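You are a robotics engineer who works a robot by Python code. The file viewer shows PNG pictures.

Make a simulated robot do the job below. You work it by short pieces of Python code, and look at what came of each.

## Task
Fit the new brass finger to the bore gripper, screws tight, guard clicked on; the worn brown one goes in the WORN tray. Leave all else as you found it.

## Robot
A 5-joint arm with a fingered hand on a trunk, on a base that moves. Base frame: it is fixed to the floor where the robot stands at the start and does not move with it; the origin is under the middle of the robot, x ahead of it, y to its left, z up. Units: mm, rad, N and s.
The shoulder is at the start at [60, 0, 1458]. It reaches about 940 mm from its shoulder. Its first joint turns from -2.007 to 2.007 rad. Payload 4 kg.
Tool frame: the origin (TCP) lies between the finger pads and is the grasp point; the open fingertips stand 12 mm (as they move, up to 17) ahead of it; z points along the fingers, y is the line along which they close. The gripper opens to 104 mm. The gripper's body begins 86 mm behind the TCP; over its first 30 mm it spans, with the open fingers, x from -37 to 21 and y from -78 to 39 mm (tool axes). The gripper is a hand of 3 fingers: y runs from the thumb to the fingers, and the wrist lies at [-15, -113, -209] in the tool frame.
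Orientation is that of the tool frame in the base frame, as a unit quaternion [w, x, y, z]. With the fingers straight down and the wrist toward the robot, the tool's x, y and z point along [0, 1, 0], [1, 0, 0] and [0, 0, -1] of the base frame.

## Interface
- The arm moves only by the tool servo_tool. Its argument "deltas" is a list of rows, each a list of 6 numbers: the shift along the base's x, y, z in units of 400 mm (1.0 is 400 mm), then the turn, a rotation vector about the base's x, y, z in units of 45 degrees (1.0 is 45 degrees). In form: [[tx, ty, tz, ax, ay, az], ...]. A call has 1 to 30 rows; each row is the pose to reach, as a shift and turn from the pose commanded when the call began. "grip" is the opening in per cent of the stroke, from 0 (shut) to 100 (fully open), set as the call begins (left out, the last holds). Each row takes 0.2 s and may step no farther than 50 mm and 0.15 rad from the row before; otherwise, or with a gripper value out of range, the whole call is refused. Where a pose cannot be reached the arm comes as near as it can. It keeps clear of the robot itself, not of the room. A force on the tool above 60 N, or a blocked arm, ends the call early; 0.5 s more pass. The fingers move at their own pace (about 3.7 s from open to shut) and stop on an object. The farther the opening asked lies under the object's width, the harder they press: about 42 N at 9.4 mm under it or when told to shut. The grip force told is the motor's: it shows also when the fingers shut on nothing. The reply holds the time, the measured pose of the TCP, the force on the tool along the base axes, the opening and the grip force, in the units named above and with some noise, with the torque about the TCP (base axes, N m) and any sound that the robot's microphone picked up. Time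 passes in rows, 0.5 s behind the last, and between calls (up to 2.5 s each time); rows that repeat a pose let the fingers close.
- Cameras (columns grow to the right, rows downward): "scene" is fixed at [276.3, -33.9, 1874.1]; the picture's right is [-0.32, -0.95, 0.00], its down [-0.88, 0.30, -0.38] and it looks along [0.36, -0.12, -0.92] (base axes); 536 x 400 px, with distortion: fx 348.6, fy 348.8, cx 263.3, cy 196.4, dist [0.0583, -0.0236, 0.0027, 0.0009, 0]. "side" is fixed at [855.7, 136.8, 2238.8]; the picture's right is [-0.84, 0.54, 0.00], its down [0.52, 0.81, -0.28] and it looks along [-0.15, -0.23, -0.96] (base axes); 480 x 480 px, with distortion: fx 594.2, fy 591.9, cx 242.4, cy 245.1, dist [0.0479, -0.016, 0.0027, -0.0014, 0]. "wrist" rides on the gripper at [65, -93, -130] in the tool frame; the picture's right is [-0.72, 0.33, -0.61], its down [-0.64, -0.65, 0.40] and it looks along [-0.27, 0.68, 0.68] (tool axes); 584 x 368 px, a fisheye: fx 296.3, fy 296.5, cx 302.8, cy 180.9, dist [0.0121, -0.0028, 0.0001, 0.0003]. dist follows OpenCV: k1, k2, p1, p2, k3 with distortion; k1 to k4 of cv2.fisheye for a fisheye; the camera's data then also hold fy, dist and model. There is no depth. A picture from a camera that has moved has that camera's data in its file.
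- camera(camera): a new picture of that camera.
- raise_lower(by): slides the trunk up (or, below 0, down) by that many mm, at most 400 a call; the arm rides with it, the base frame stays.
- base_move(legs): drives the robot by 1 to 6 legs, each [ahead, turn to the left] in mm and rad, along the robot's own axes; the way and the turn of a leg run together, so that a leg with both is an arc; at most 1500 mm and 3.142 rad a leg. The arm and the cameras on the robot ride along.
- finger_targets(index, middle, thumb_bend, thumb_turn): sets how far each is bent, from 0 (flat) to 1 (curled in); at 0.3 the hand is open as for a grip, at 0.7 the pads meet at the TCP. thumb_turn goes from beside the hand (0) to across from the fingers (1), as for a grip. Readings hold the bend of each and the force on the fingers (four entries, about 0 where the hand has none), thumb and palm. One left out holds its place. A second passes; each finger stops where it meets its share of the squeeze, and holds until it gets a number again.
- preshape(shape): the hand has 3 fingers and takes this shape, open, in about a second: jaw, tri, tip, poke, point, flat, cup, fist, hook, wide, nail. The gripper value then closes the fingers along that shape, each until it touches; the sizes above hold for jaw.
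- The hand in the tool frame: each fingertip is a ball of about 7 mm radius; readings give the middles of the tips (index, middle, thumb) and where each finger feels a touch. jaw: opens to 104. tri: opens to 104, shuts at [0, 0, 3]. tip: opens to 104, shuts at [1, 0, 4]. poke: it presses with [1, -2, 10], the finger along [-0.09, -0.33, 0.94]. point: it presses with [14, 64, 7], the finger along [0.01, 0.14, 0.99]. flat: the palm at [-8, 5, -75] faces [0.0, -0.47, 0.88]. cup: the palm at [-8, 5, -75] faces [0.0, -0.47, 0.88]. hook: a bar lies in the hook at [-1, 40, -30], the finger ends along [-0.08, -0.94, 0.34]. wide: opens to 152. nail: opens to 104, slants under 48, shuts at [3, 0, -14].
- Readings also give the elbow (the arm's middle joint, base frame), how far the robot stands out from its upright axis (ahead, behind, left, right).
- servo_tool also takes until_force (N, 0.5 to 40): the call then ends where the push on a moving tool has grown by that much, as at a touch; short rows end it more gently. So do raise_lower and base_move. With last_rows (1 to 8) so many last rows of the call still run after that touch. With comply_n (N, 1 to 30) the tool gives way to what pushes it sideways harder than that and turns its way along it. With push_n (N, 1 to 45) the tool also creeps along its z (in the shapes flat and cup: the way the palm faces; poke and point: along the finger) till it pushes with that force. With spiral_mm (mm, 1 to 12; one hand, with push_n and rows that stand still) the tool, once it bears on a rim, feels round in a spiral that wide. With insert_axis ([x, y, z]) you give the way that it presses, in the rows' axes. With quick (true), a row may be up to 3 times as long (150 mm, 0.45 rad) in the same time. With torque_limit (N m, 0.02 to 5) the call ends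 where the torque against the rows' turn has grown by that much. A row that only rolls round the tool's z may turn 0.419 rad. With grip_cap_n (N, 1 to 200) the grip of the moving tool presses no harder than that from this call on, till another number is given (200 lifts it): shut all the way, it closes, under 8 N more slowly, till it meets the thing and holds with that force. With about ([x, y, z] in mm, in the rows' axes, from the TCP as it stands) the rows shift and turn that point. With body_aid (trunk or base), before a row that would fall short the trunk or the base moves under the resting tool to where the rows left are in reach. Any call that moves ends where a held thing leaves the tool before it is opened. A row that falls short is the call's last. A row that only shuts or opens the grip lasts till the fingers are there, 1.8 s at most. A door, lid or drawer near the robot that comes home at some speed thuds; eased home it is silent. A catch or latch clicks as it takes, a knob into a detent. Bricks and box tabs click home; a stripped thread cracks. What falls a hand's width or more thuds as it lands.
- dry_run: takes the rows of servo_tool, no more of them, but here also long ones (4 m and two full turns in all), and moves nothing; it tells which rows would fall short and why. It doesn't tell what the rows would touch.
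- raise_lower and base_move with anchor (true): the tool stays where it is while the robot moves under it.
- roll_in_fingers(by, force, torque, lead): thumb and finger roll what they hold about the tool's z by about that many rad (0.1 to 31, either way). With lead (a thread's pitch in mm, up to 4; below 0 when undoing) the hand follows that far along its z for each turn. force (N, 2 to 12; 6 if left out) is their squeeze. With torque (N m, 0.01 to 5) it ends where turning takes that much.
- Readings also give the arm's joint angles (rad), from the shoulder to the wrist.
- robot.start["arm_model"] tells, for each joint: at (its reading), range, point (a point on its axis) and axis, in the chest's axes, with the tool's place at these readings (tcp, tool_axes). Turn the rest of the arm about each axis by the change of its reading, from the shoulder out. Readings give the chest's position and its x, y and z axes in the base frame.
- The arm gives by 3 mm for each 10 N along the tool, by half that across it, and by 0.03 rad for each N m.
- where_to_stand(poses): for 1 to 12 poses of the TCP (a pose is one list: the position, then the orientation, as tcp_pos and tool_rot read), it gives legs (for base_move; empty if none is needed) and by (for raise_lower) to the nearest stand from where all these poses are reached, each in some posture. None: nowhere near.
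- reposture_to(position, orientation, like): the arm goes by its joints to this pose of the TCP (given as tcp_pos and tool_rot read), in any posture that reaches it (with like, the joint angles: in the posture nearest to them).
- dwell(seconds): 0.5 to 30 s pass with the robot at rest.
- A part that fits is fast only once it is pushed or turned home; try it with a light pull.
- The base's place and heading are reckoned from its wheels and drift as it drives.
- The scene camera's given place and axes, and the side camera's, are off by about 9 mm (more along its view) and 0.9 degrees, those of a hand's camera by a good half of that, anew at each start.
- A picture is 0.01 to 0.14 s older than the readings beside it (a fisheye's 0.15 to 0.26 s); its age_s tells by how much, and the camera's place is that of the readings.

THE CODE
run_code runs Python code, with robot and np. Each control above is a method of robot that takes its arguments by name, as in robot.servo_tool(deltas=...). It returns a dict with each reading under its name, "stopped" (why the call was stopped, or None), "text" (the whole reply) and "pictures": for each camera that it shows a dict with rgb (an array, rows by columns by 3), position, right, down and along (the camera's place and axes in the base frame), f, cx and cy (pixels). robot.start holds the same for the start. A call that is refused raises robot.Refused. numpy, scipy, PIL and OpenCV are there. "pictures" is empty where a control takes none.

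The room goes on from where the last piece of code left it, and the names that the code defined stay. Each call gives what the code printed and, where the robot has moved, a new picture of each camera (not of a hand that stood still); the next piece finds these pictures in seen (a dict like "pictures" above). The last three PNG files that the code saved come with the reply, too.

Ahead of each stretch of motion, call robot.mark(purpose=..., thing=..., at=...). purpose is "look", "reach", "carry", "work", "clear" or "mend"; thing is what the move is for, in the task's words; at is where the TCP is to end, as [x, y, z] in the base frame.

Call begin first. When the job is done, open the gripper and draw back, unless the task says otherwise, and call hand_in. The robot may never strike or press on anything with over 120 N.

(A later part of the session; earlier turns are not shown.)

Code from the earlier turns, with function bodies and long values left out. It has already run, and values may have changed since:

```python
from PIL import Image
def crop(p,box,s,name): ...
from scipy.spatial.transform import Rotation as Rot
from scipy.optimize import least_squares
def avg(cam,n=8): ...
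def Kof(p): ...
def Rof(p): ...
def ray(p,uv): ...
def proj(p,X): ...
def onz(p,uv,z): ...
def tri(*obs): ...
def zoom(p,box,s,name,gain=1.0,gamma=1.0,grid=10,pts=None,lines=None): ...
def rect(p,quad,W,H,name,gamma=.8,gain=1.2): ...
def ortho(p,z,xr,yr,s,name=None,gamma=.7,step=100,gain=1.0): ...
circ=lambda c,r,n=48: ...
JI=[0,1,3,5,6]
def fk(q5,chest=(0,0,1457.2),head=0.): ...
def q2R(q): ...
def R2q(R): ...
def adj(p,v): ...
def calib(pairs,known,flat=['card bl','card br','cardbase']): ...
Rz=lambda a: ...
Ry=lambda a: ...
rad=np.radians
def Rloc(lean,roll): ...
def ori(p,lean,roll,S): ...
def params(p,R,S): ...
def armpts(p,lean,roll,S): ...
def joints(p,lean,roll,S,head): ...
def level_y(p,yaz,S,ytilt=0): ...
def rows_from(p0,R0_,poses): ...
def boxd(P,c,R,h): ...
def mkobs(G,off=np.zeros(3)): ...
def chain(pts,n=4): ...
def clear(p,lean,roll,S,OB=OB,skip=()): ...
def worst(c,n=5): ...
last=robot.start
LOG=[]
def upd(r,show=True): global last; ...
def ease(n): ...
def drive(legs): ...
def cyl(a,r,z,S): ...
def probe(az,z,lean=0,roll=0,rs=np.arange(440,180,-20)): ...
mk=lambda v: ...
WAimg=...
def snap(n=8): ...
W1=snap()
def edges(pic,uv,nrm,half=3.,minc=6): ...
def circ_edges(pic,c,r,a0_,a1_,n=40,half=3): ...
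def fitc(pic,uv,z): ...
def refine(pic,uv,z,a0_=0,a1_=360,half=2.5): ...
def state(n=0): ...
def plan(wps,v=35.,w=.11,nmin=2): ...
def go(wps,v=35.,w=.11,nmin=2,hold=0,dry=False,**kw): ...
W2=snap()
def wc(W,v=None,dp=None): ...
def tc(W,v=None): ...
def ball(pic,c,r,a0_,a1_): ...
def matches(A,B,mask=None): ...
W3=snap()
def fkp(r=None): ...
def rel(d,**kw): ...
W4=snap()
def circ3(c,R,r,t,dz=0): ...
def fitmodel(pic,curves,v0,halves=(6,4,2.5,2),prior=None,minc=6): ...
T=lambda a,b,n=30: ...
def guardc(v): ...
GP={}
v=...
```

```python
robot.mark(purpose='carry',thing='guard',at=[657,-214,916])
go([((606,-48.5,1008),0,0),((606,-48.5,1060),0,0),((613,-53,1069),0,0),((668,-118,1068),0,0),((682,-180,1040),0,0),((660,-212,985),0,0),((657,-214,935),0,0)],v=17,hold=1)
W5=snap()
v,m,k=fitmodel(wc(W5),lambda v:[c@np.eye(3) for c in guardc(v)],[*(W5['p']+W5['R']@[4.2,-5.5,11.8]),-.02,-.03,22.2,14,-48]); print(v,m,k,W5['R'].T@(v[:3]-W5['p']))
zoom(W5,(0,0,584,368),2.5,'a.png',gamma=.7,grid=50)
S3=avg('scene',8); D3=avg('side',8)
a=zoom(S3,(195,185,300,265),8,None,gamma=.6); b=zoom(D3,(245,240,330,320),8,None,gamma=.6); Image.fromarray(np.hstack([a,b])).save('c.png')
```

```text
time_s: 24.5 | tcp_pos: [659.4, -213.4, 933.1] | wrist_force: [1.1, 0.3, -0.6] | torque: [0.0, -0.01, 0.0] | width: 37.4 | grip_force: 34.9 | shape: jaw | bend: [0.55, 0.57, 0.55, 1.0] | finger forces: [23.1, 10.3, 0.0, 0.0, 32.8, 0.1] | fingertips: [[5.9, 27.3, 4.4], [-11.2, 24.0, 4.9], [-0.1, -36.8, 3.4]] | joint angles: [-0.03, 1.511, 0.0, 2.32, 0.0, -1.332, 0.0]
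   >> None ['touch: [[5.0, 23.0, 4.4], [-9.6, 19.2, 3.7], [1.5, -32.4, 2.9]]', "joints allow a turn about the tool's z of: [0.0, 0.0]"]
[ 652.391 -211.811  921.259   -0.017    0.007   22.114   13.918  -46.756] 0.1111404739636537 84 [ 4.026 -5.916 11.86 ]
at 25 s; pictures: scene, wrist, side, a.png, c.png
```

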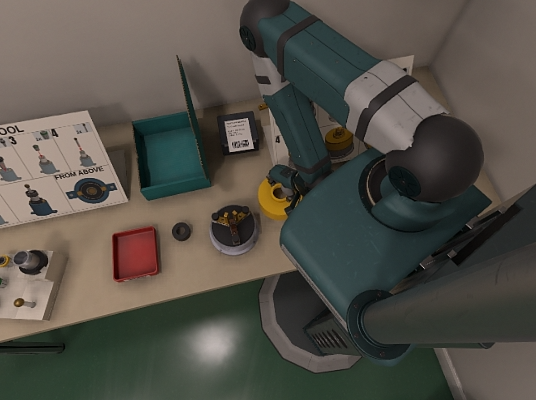

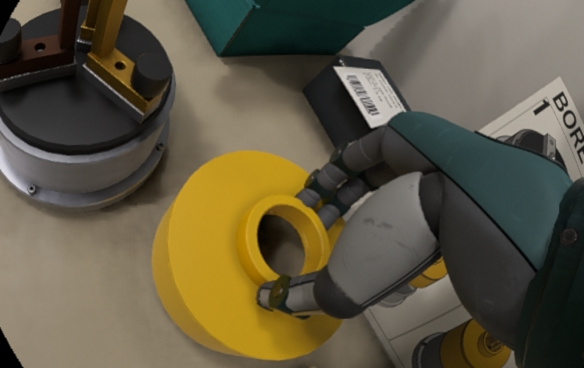

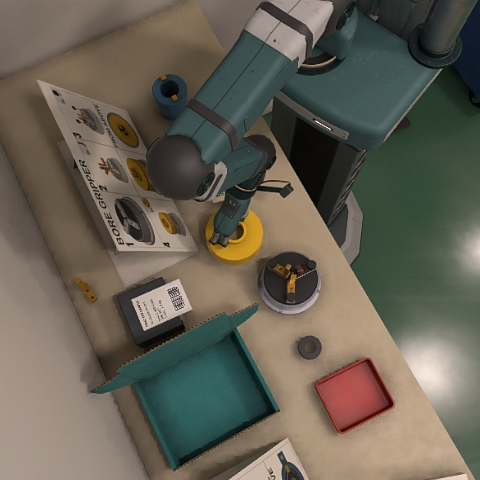

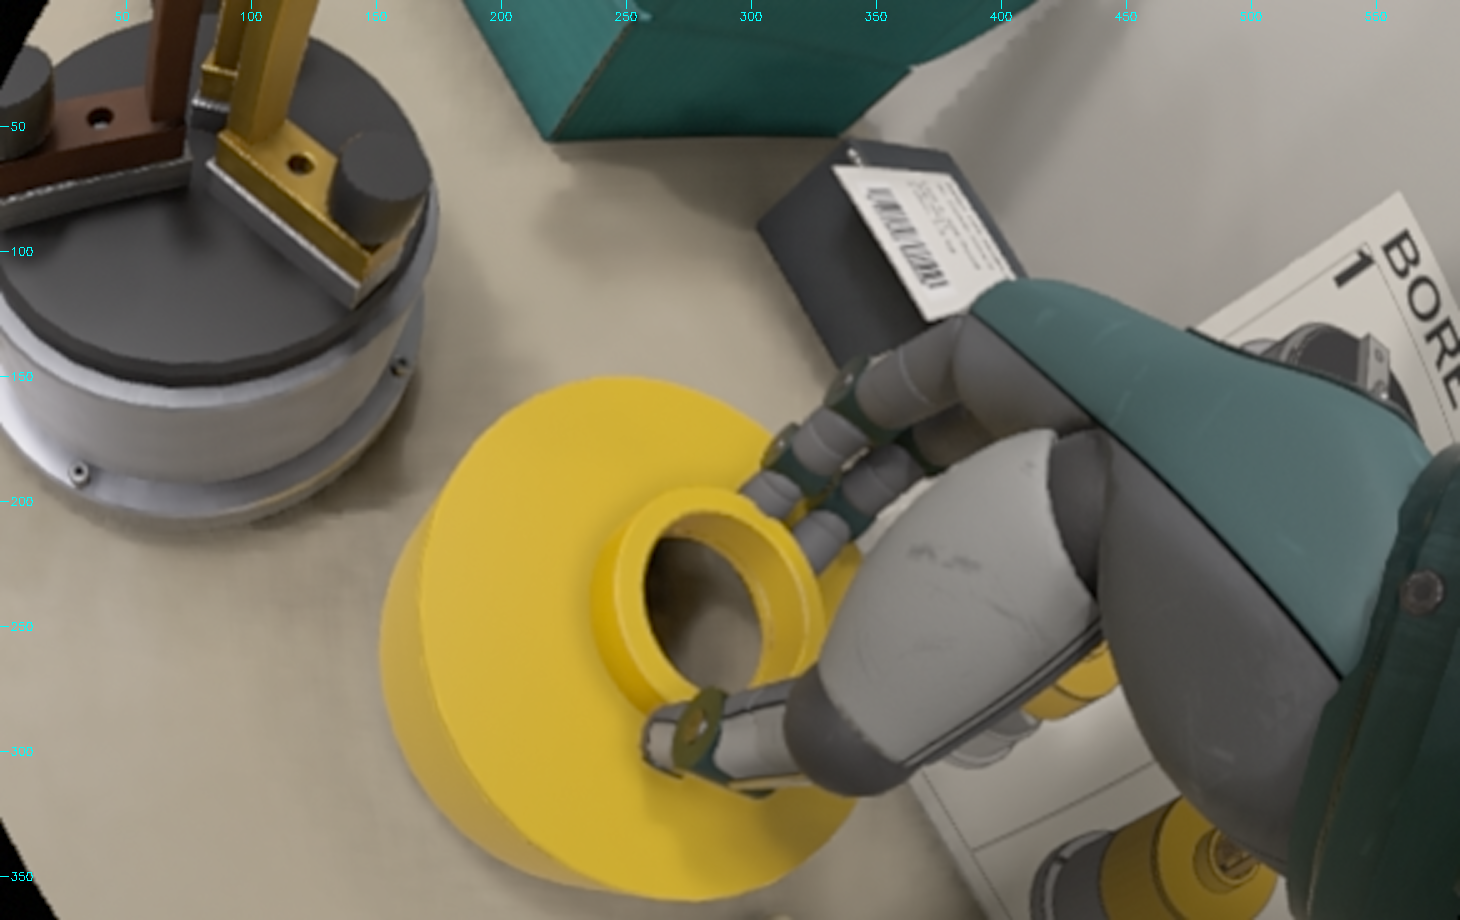

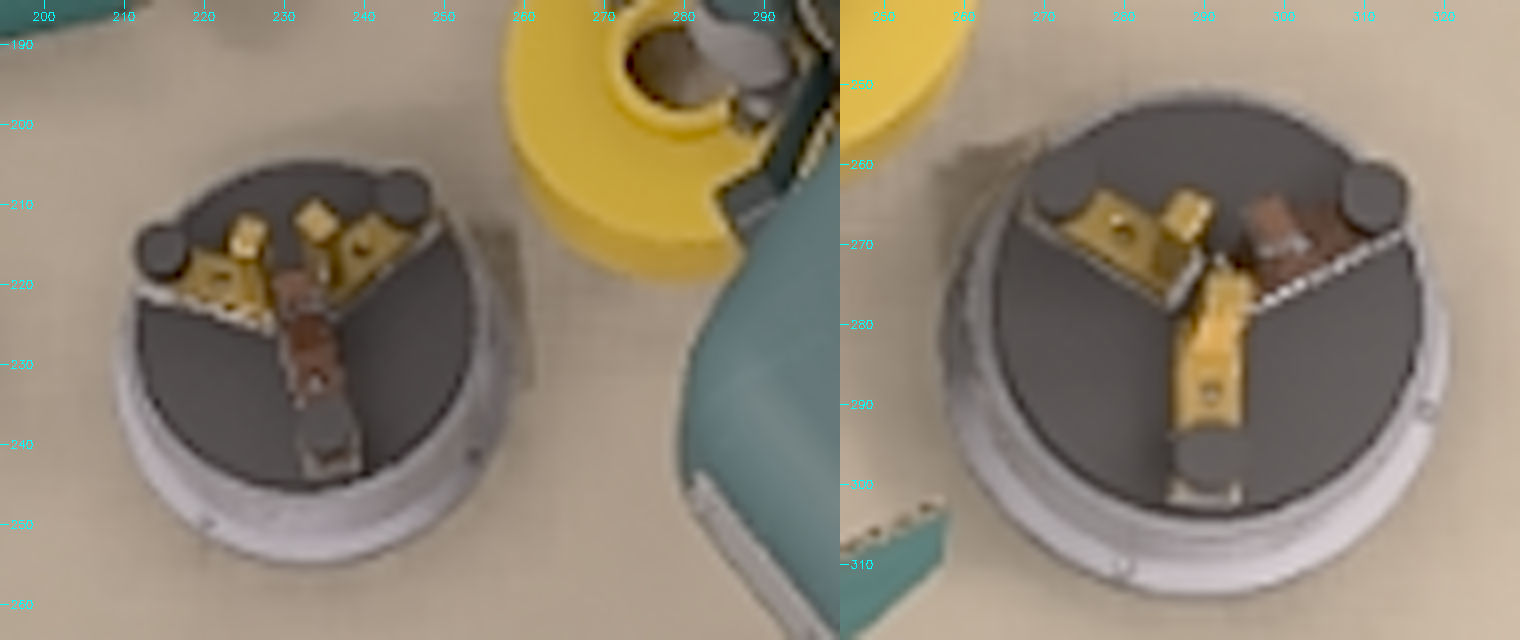

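```python
rel([0,0,-32],v=5,until_force=2.5)
pPark=np.array(last['tcp_pos'])
if last['stopped']:
    robot.mark(purpose='clear',thing='guard',at=[659,-213,960])
    upd(robot.servo_tool(deltas=[[0]*6],grip=68))
W6=snap()
zoom(W5,(0,0,180,160),7,'a.png',gamma=.55)
zoom(W6,(0,0,180,160),7,'b.png',gamma=.55)
```

```text
time_s: 25.9 | tcp_pos: [658.8, -212.8, 923.6] | wrist_force: [0.0, 1.2, -0.5] | torque: [0.02, -0.03, 0.01] | width: 37.4 | grip_force: 35.0 | shape: jaw | bend: [0.55, 0.57, 0.55, 1.0] | finger forces: [23.2, 10.8, 0.1, 0.1, 32.8, 0.1] | fingertips: [[5.9, 27.3, 4.4], [-11.2, 24.0, 4.9], [-0.1, -36.8, 3.4]] | joint angles: [-0.031, 1.538, 0.0, 2.29, 0.0, -1.33, 0.002]
   >> stopped in row 4: the force on the tool changed by as much as was asked; the commanded pose now lies on the row's line, as far along as the tool got ['touch: [[5.2, 23.6, 4.0], [-9.9, 19.1, 3.4], [1.9, -33.3, 3.8]]', "joints allow a turn about the tool's z of: [0.0, 0.0]", "stopped in row 4: the force on the tool changed by as much as was asked; the commanded pose now lies on the row's line, as far along as the tool got"]
STOP stopped in row 4: the force on the tool changed by as much as was asked; the commanded pose now lies on the row's line, as far along as the tool got
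time_s: 27.2 | tcp_pos: [661.1, -213.3, 924.5] | wrist_force: [0.4, 0.0, 0.4] | torque: [0.0, -0.01, 0.01] | width: 74.3 | grip_force: 0.0 | shape: jaw | bend: [0.42, 0.42, 0.41, 0.99] | finger forces: [0.0, 0.0, 0.0, 0.1, 0.0, 0.1] | fingertips: [[5.6, 43.4, 4.0], [-10.8, 43.6, 3.5], [-0.9, -43.7, 3.3]] | joint angles: [-0.03, 1.536, 0.0, 2.29, 0.0, -1.325, 0.0]
   >> None ['mean force: [0.1, -0.05, -0.46]', "joints allow a turn about the tool's z of: [0.0, 0.0]"]
at 27 s; pictures: scene, wrist, side, a.png, b.png
```

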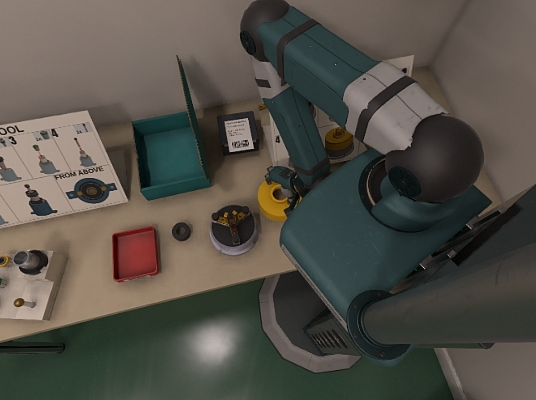

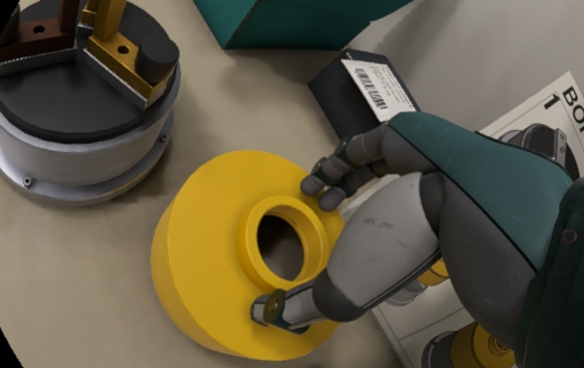

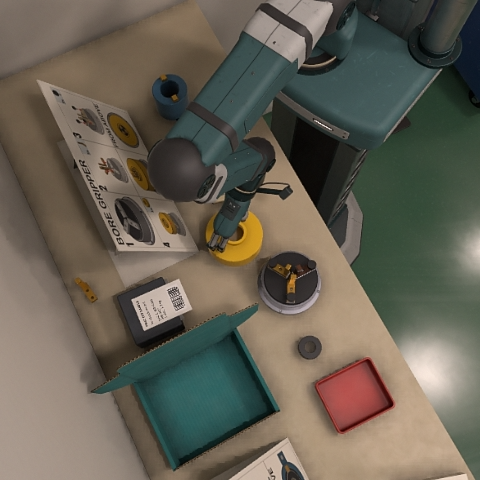

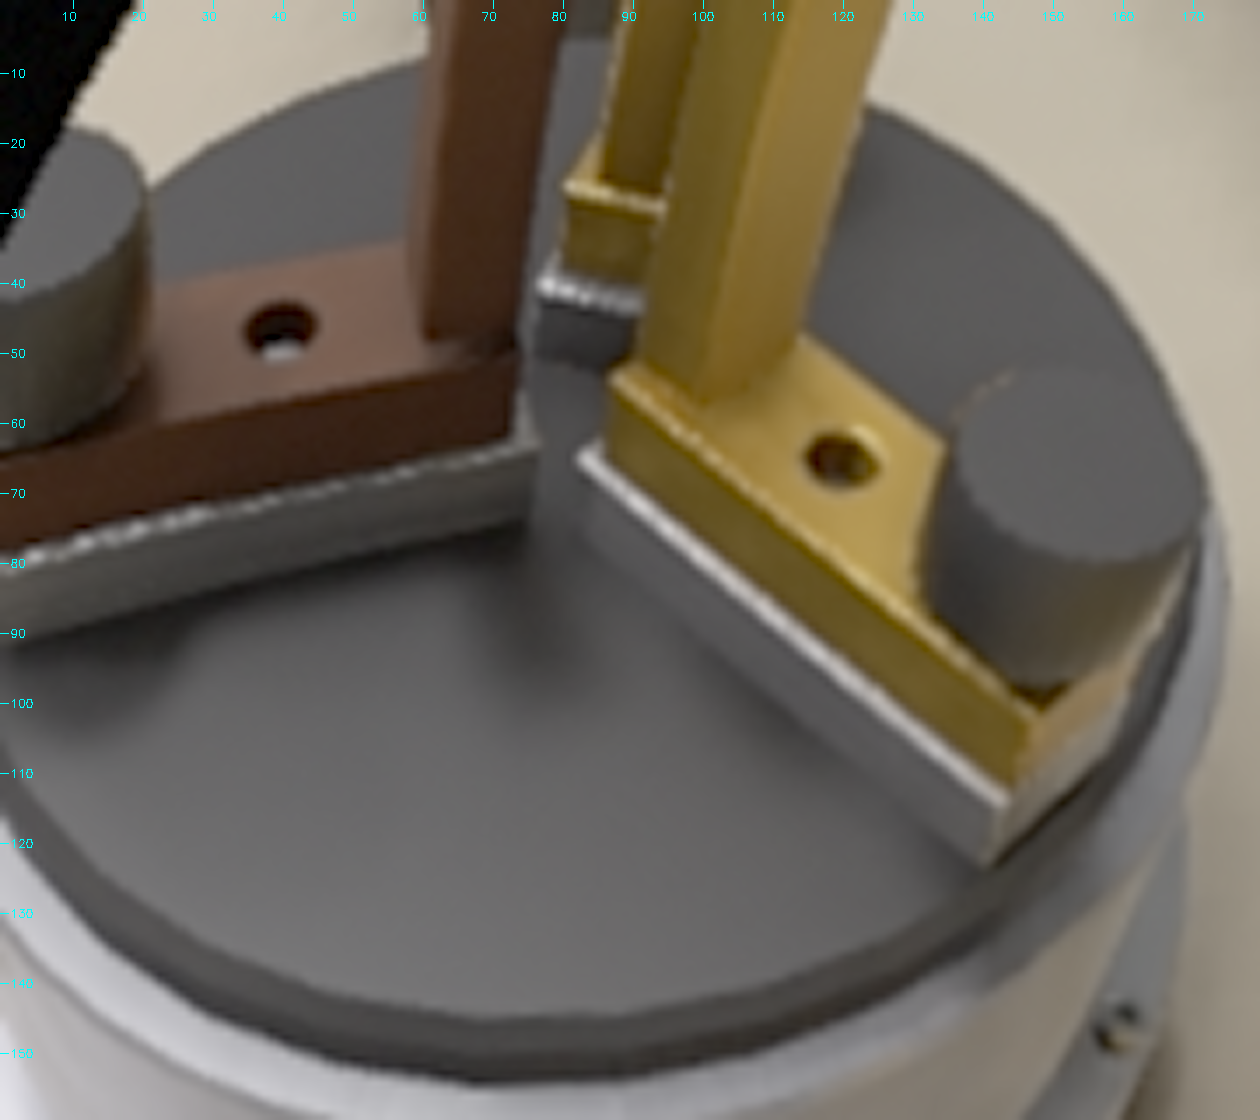

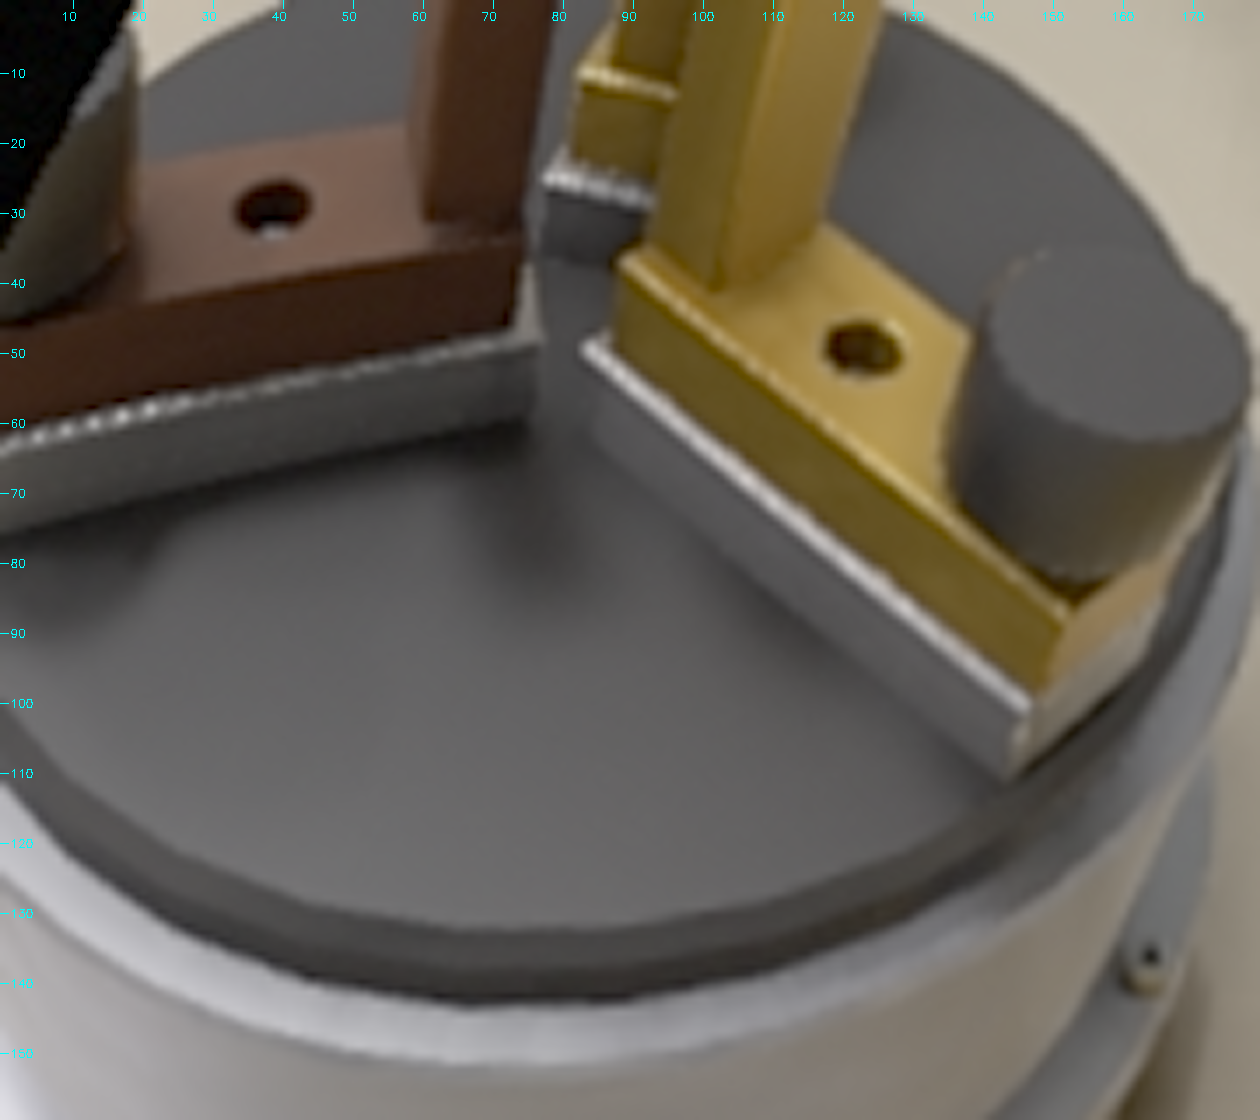

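```python
v,m,k=fitmodel(wc(W6),guardc,[653,-212,911.5,0,0,22.2,14,-48]); print('guard parked',v,m); GPARK=v[:3]
C0=np.array([601.3,-50.5])
nm=['ang','zt','th','r0','r1','w','rp','rs','zs','pr','pw','jh']; x0=np.array([176.5,939.5,8,8,59,16,30,50,954,18,12,8.])
def mp(x,C=C0):
    a,zt_,th,r0_,r1_,w_,rp,rs,zs,pr,pw,jh=x
    f=lambda k,r,l,z:np.r_[C,0]+Rz(rad(a+120*k))@[r,l,z]
    return np.array([f(1,r0_,-w_/2,zt_),f(1,r1_,-w_/2,zt_),f(1,r0_,-w_/2,zt_-th),f(1,r1_,-w_/2,zt_-th),f(1,rp,0,zt_),f(1,rs,0,zs),f(1,pr,-pw/2,zt_),f(1,r0_,-pw/2,zt_),f(1,pr,pw/2,zt_),f(1,r1_+1,-w_/2-1,zt_-th-jh),
      f(0,r0_,w_/2,zt_),f(0,r0_,w_/2,zt_-th),f(0,rp,0,zt_),f(0,pr,pw/2,zt_),f(2,r0_,w_/2,zt_)])
u5=np.array([(87.2,53.3),(147.5,103),(85.8,64.5),(144.5,113.5),(119.7,65.2),(153,65.8),(100,57.5),(90.5,51.5),(113.7,47.5),(140.5,123.3),(73.8,50.3),(72.8,62.7),(39.8,46.7),(60.3,48.3),(80.5,26)])
def res(v):
    x=v[:12]; c=wc(W5,dp=v[12:18])
    return np.r_[(proj(c,mp(x))-u5).ravel()/.5,v[12:15]/.008,v[15:18]/1.5]
o=least_squares(res,np.r_[x0,np.zeros(6)]); print(dict(zip(nm,o.x.round(1))),o.x[12:],o.cost)
c5=wc(W5,dp=o.x[12:18]); zs=o.x[8]
print('head',fitc(c5,[(135.5,64),(141,74.5),(156,79.7),(167,76),(171,69),(165,58),(150,52)],zs))
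print('worn head',fitc(c5,[(10,17.7),(17,21),(20,27),(16,35),(7,40.5),(1,42)],zs))
print('plate',fitc(c5,[(30,21.5),(60,7.5),(124,13.5),(150,32),(166,53),(78,144.5),(40,139),(15,122),(120,137)],o.x[1]-o.x[2]-o.x[11]))
zoom(W3,(215,100,285,165),12,'a.png',gamma=.5,grid=5)
zoom(W3,(160,0,290,105),9,'b.png',gamma=.7)
zoom(WAimg,(325,160,405,225),12,'c.png',gamma=.7)
```

```text
guard parked [ 653.556 -211.777  912.518    0.001    0.004   22.11    13.965  -47.198] 0.11662006779606574
{'ang': np.float64(175.9), 'zt': np.float64(935.0), 'th': np.float64(9.7), 'r0': np.float64(9.7), 'r1': np.float64(58.8), 'w': np.float64(17.0), 'rp': np.float64(29.5), 'rs': np.float64(50.1), 'zs': np.float64(950.9), 'pr': np.float64(17.5), 'pw': np.float64(11.5), 'jh': np.float64(8.4)} [ 0.001  0.006  0.003 -0.835  0.273 -0.   ] 17.682194965695825
head (array([623.427, -95.346,   9.828]), np.float64(0.13130351614437832))
worn head (array([551.167, -45.863,   9.419]), np.float64(0.15835520762148986))
plate (array([601.282, -52.653,  59.261]), np.float64(0.6068351367343768))
at 27 s; pictures: a.png, b.png, c.png
```

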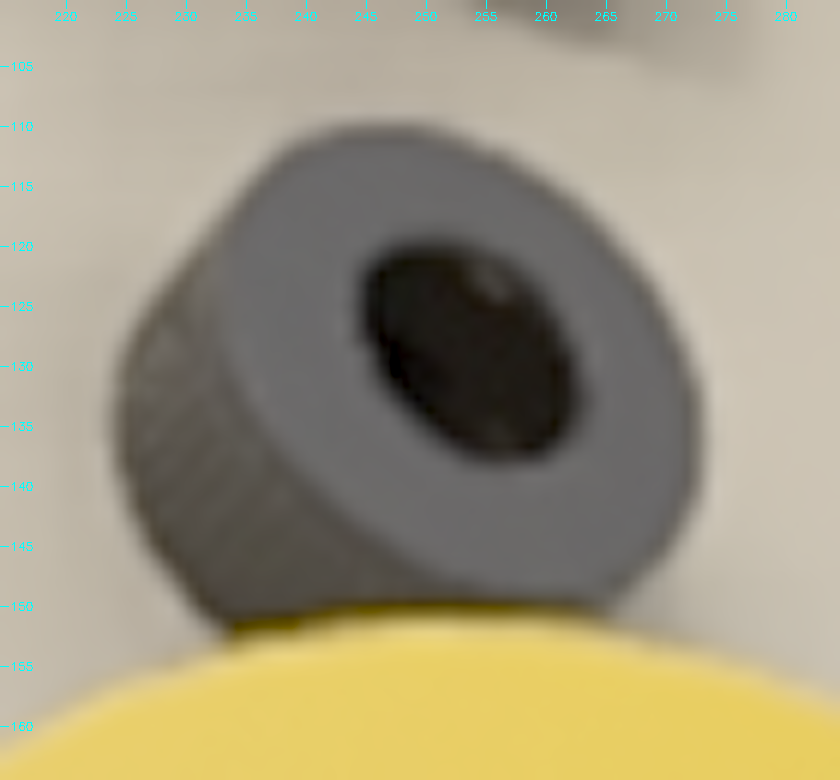

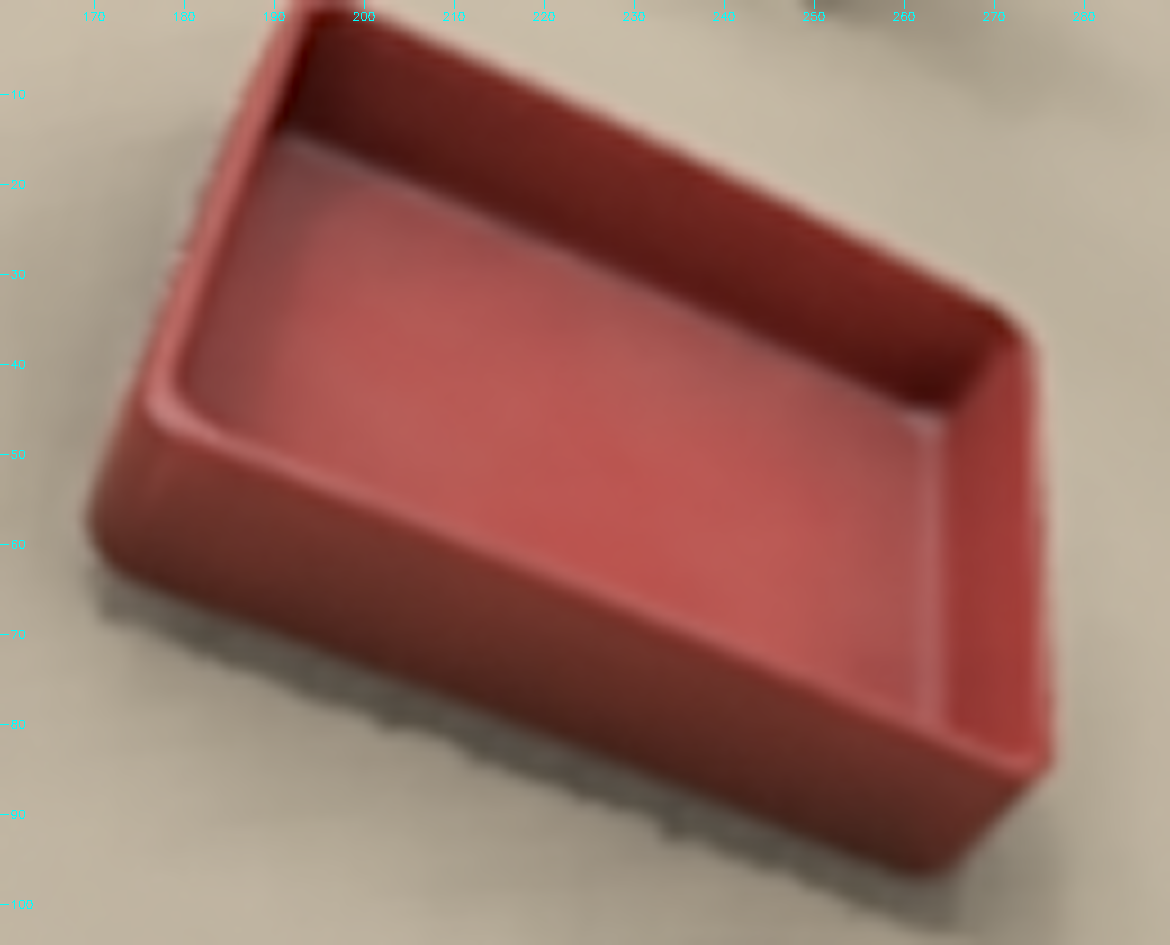

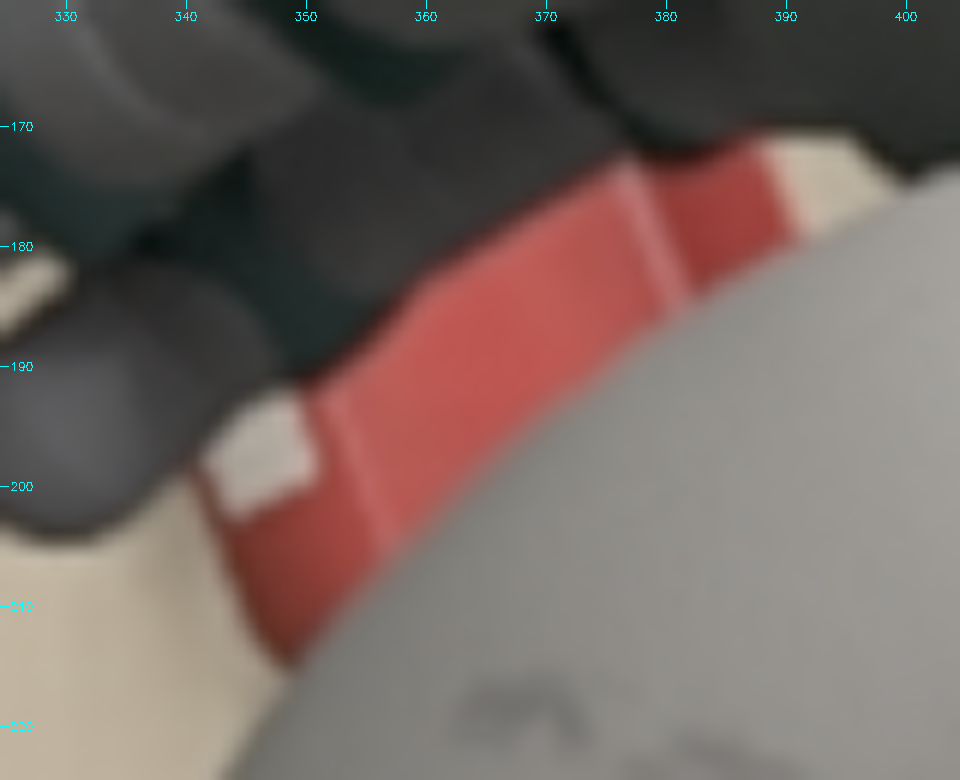

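```python
robot.mark(purpose='reach',thing='screw of the worn finger',at=[551,-47,949])
go([((660,-213,955),0,0),((650,-175,1010),0,0),((620,-115,1024),0,0),((565,-60,1024),0,0),((550,-46,1012),0,0)],v=24,hold=0)
upd(robot.preshape(shape='tip'))
W7=snap()
XG=o.x[:12].copy()
def fingerlines(P0,R,screw=False):
    # P0: foot's underside under the pin hole; x toward the foot's end
    bx=lambda x0,x1,w,z0,z1:[[(x0,-w,z),(x1,-w,z),(x1,w,z),(x0,w,z),(x0,-w,z)] for z in(z0,z1)]+[[(x,y,z0),(x,y,z1)] for x in(x0,x1) for y in(-w,w)]
    Ls=bx(FD['x0'],FD['x1'],FD['w']/2,0,FD['th'])+bx(FD['x0'],FD['xp'],FD['pw']/2,FD['th'],FD['h'])+[circ((0,0,FD['th']),2.8,16),circ((FD['xs'],0,FD['th']),2.8,16)]
    if screw: Ls+=[circ((FD['xs'],0,FD['th']+15.5),9.7,24)]
    return [np.array(P0)+np.array(L,float)@R.T for L in Ls]
FD=dict(x0=-20,x1=29.3,w=17,th=10,xp=-12,pw=12,h=74,xs=20.5)
Ls=[]
for k in range(3):
    Rk=Rz(rad(175.9+120*k)); Ls+=fingerlines(np.r_[C0,925]+Rk@[29.5,0,0],Rk,True)
a=zoom(W7,(215,165,345,330),6,None,gamma=.6,lines=[proj(wc(W7),L) for L in Ls]); b=zoom(W7,(215,165,345,330),6,None,gamma=.6); Image.fromarray(np.hstack([a,b])).save('a.png')
```

```text
time_s: 30.1 | tcp_pos: [548.8, -45.7, 1009.8] | wrist_force: [0.0, 1.1, 0.6] | torque: [0.0, -0.03, -0.02] | width: 73.0 | grip_force: 0.1 | shape: jaw | bend: [0.42, 0.42, 0.42, 0.99] | finger forces: [0.1, 0.1, 0.0, 0.0, 0.0, 0.0] | fingertips: [[5.6, 43.4, 4.0], [-10.8, 43.6, 3.5], [-0.9, -43.7, 3.3]] | joint angles: [-0.757, 1.197, 0.0, 2.459, 0.0, -1.161, 0.005]
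   >> None ["joints allow a turn about the tool's z of: [0.0, 0.0]"]
time_s: 31.0 | tcp_pos: [548.7, -46.0, 1010.1] | wrist_force: [0.0, 0.5, -0.6] | torque: [0.0, 0.01, 0.03] | width: 98.2 | grip_force: 0.1 | shape: tip | bend: [0.3, 0.92, 0.34, 0.98] | finger forces: [0.0, 0.0, 0.1, 0.0, 0.0, 0.0] | fingertips: [[0.6, 57.3, 2.0], [-8.6, -2.8, -44.8], [0.5, -58.5, 2.2]] | joint angles: [-0.756, 1.197, 0.0, 2.461, 0.0, -1.162, 0.007]
at 31 s; pictures: scene, wrist, side, a.png
```

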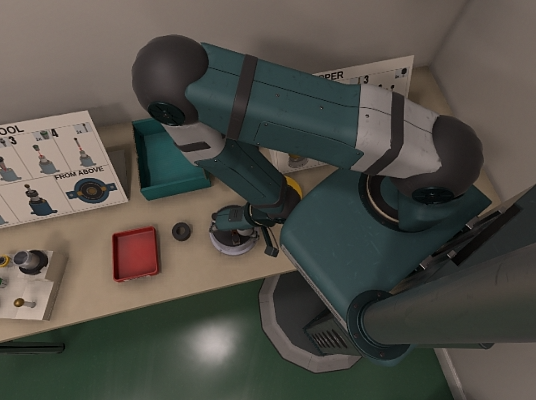

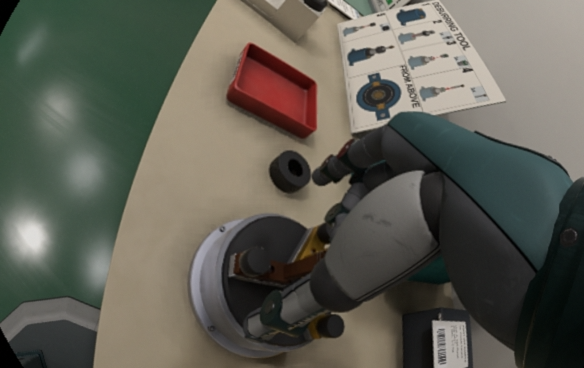

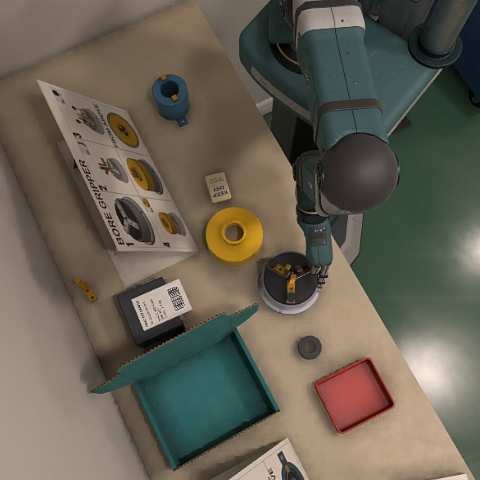

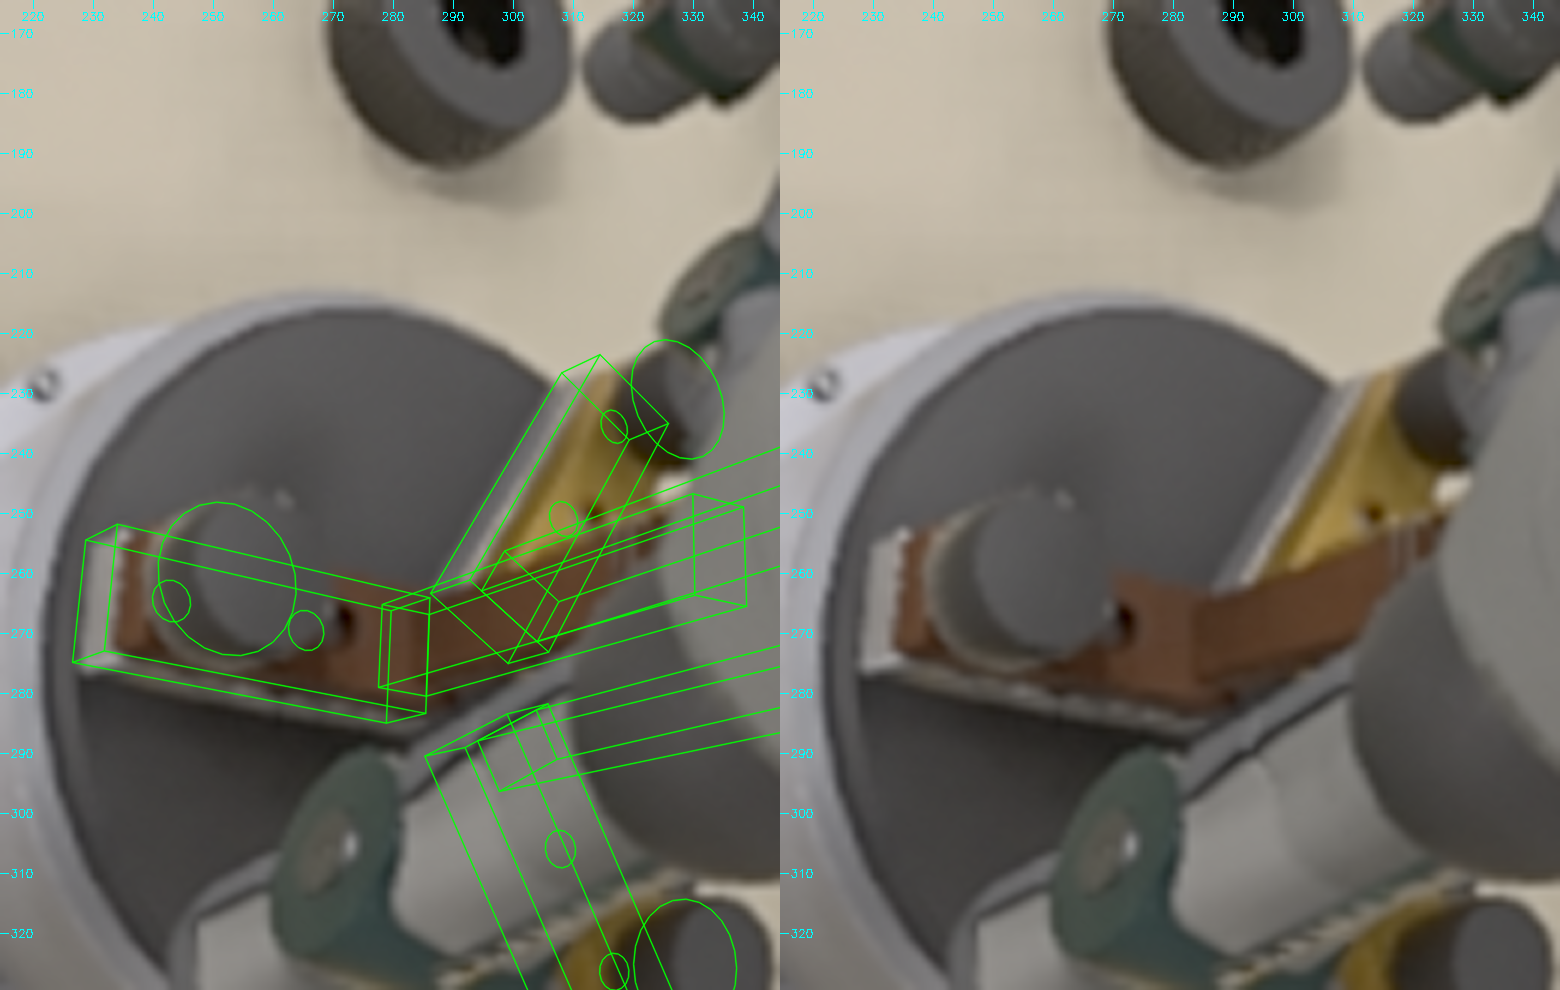

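```python
go([((552,-46.5,971),0,0)],v=6,grip=34,until_force=4,hold=1)
W8=snap()
a=zoom(W8,(200,165,350,330),5,None,gamma=.6,lines=[proj(wc(W8),L) for L in Ls],pts=proj(tc(W8),W8['tips'])); b=zoom(W8,(200,165,350,330),5,None,gamma=.6); Image.fromarray(np.hstack([a,b])).save('a.png')
zoom(W8,(225,200,325,290),12,'b.png',gamma=.55,grid=5)
zoom(W7,(185,205,350,365),7,'c.png',gamma=.55,grid=10)
```

```text
time_s: 33.1 | tcp_pos: [551.4, -46.5, 971.3] | wrist_force: [-0.1, -0.1, 0.2] | torque: [-0.01, 0.01, 0.01] | width: 35.9 | grip_force: 0.1 | shape: tip | bend: [0.56, 0.93, 0.56, 1.0] | finger forces: [0.1, 0.0, 0.1, 0.0, 0.1, 0.0] | fingertips: [[-0.5, 23.8, 3.9], [-8.3, -4.7, -47.5], [0.9, -24.7, 3.3]] | joint angles: [-0.749, 1.323, 0.0, 2.358, 0.0, -1.183, 0.0]
   >> None ["joints allow a turn about the tool's z of: [0.0, 0.0]"]
at 33 s; pictures: scene, wrist, side, a.png, b.png, c.png
```

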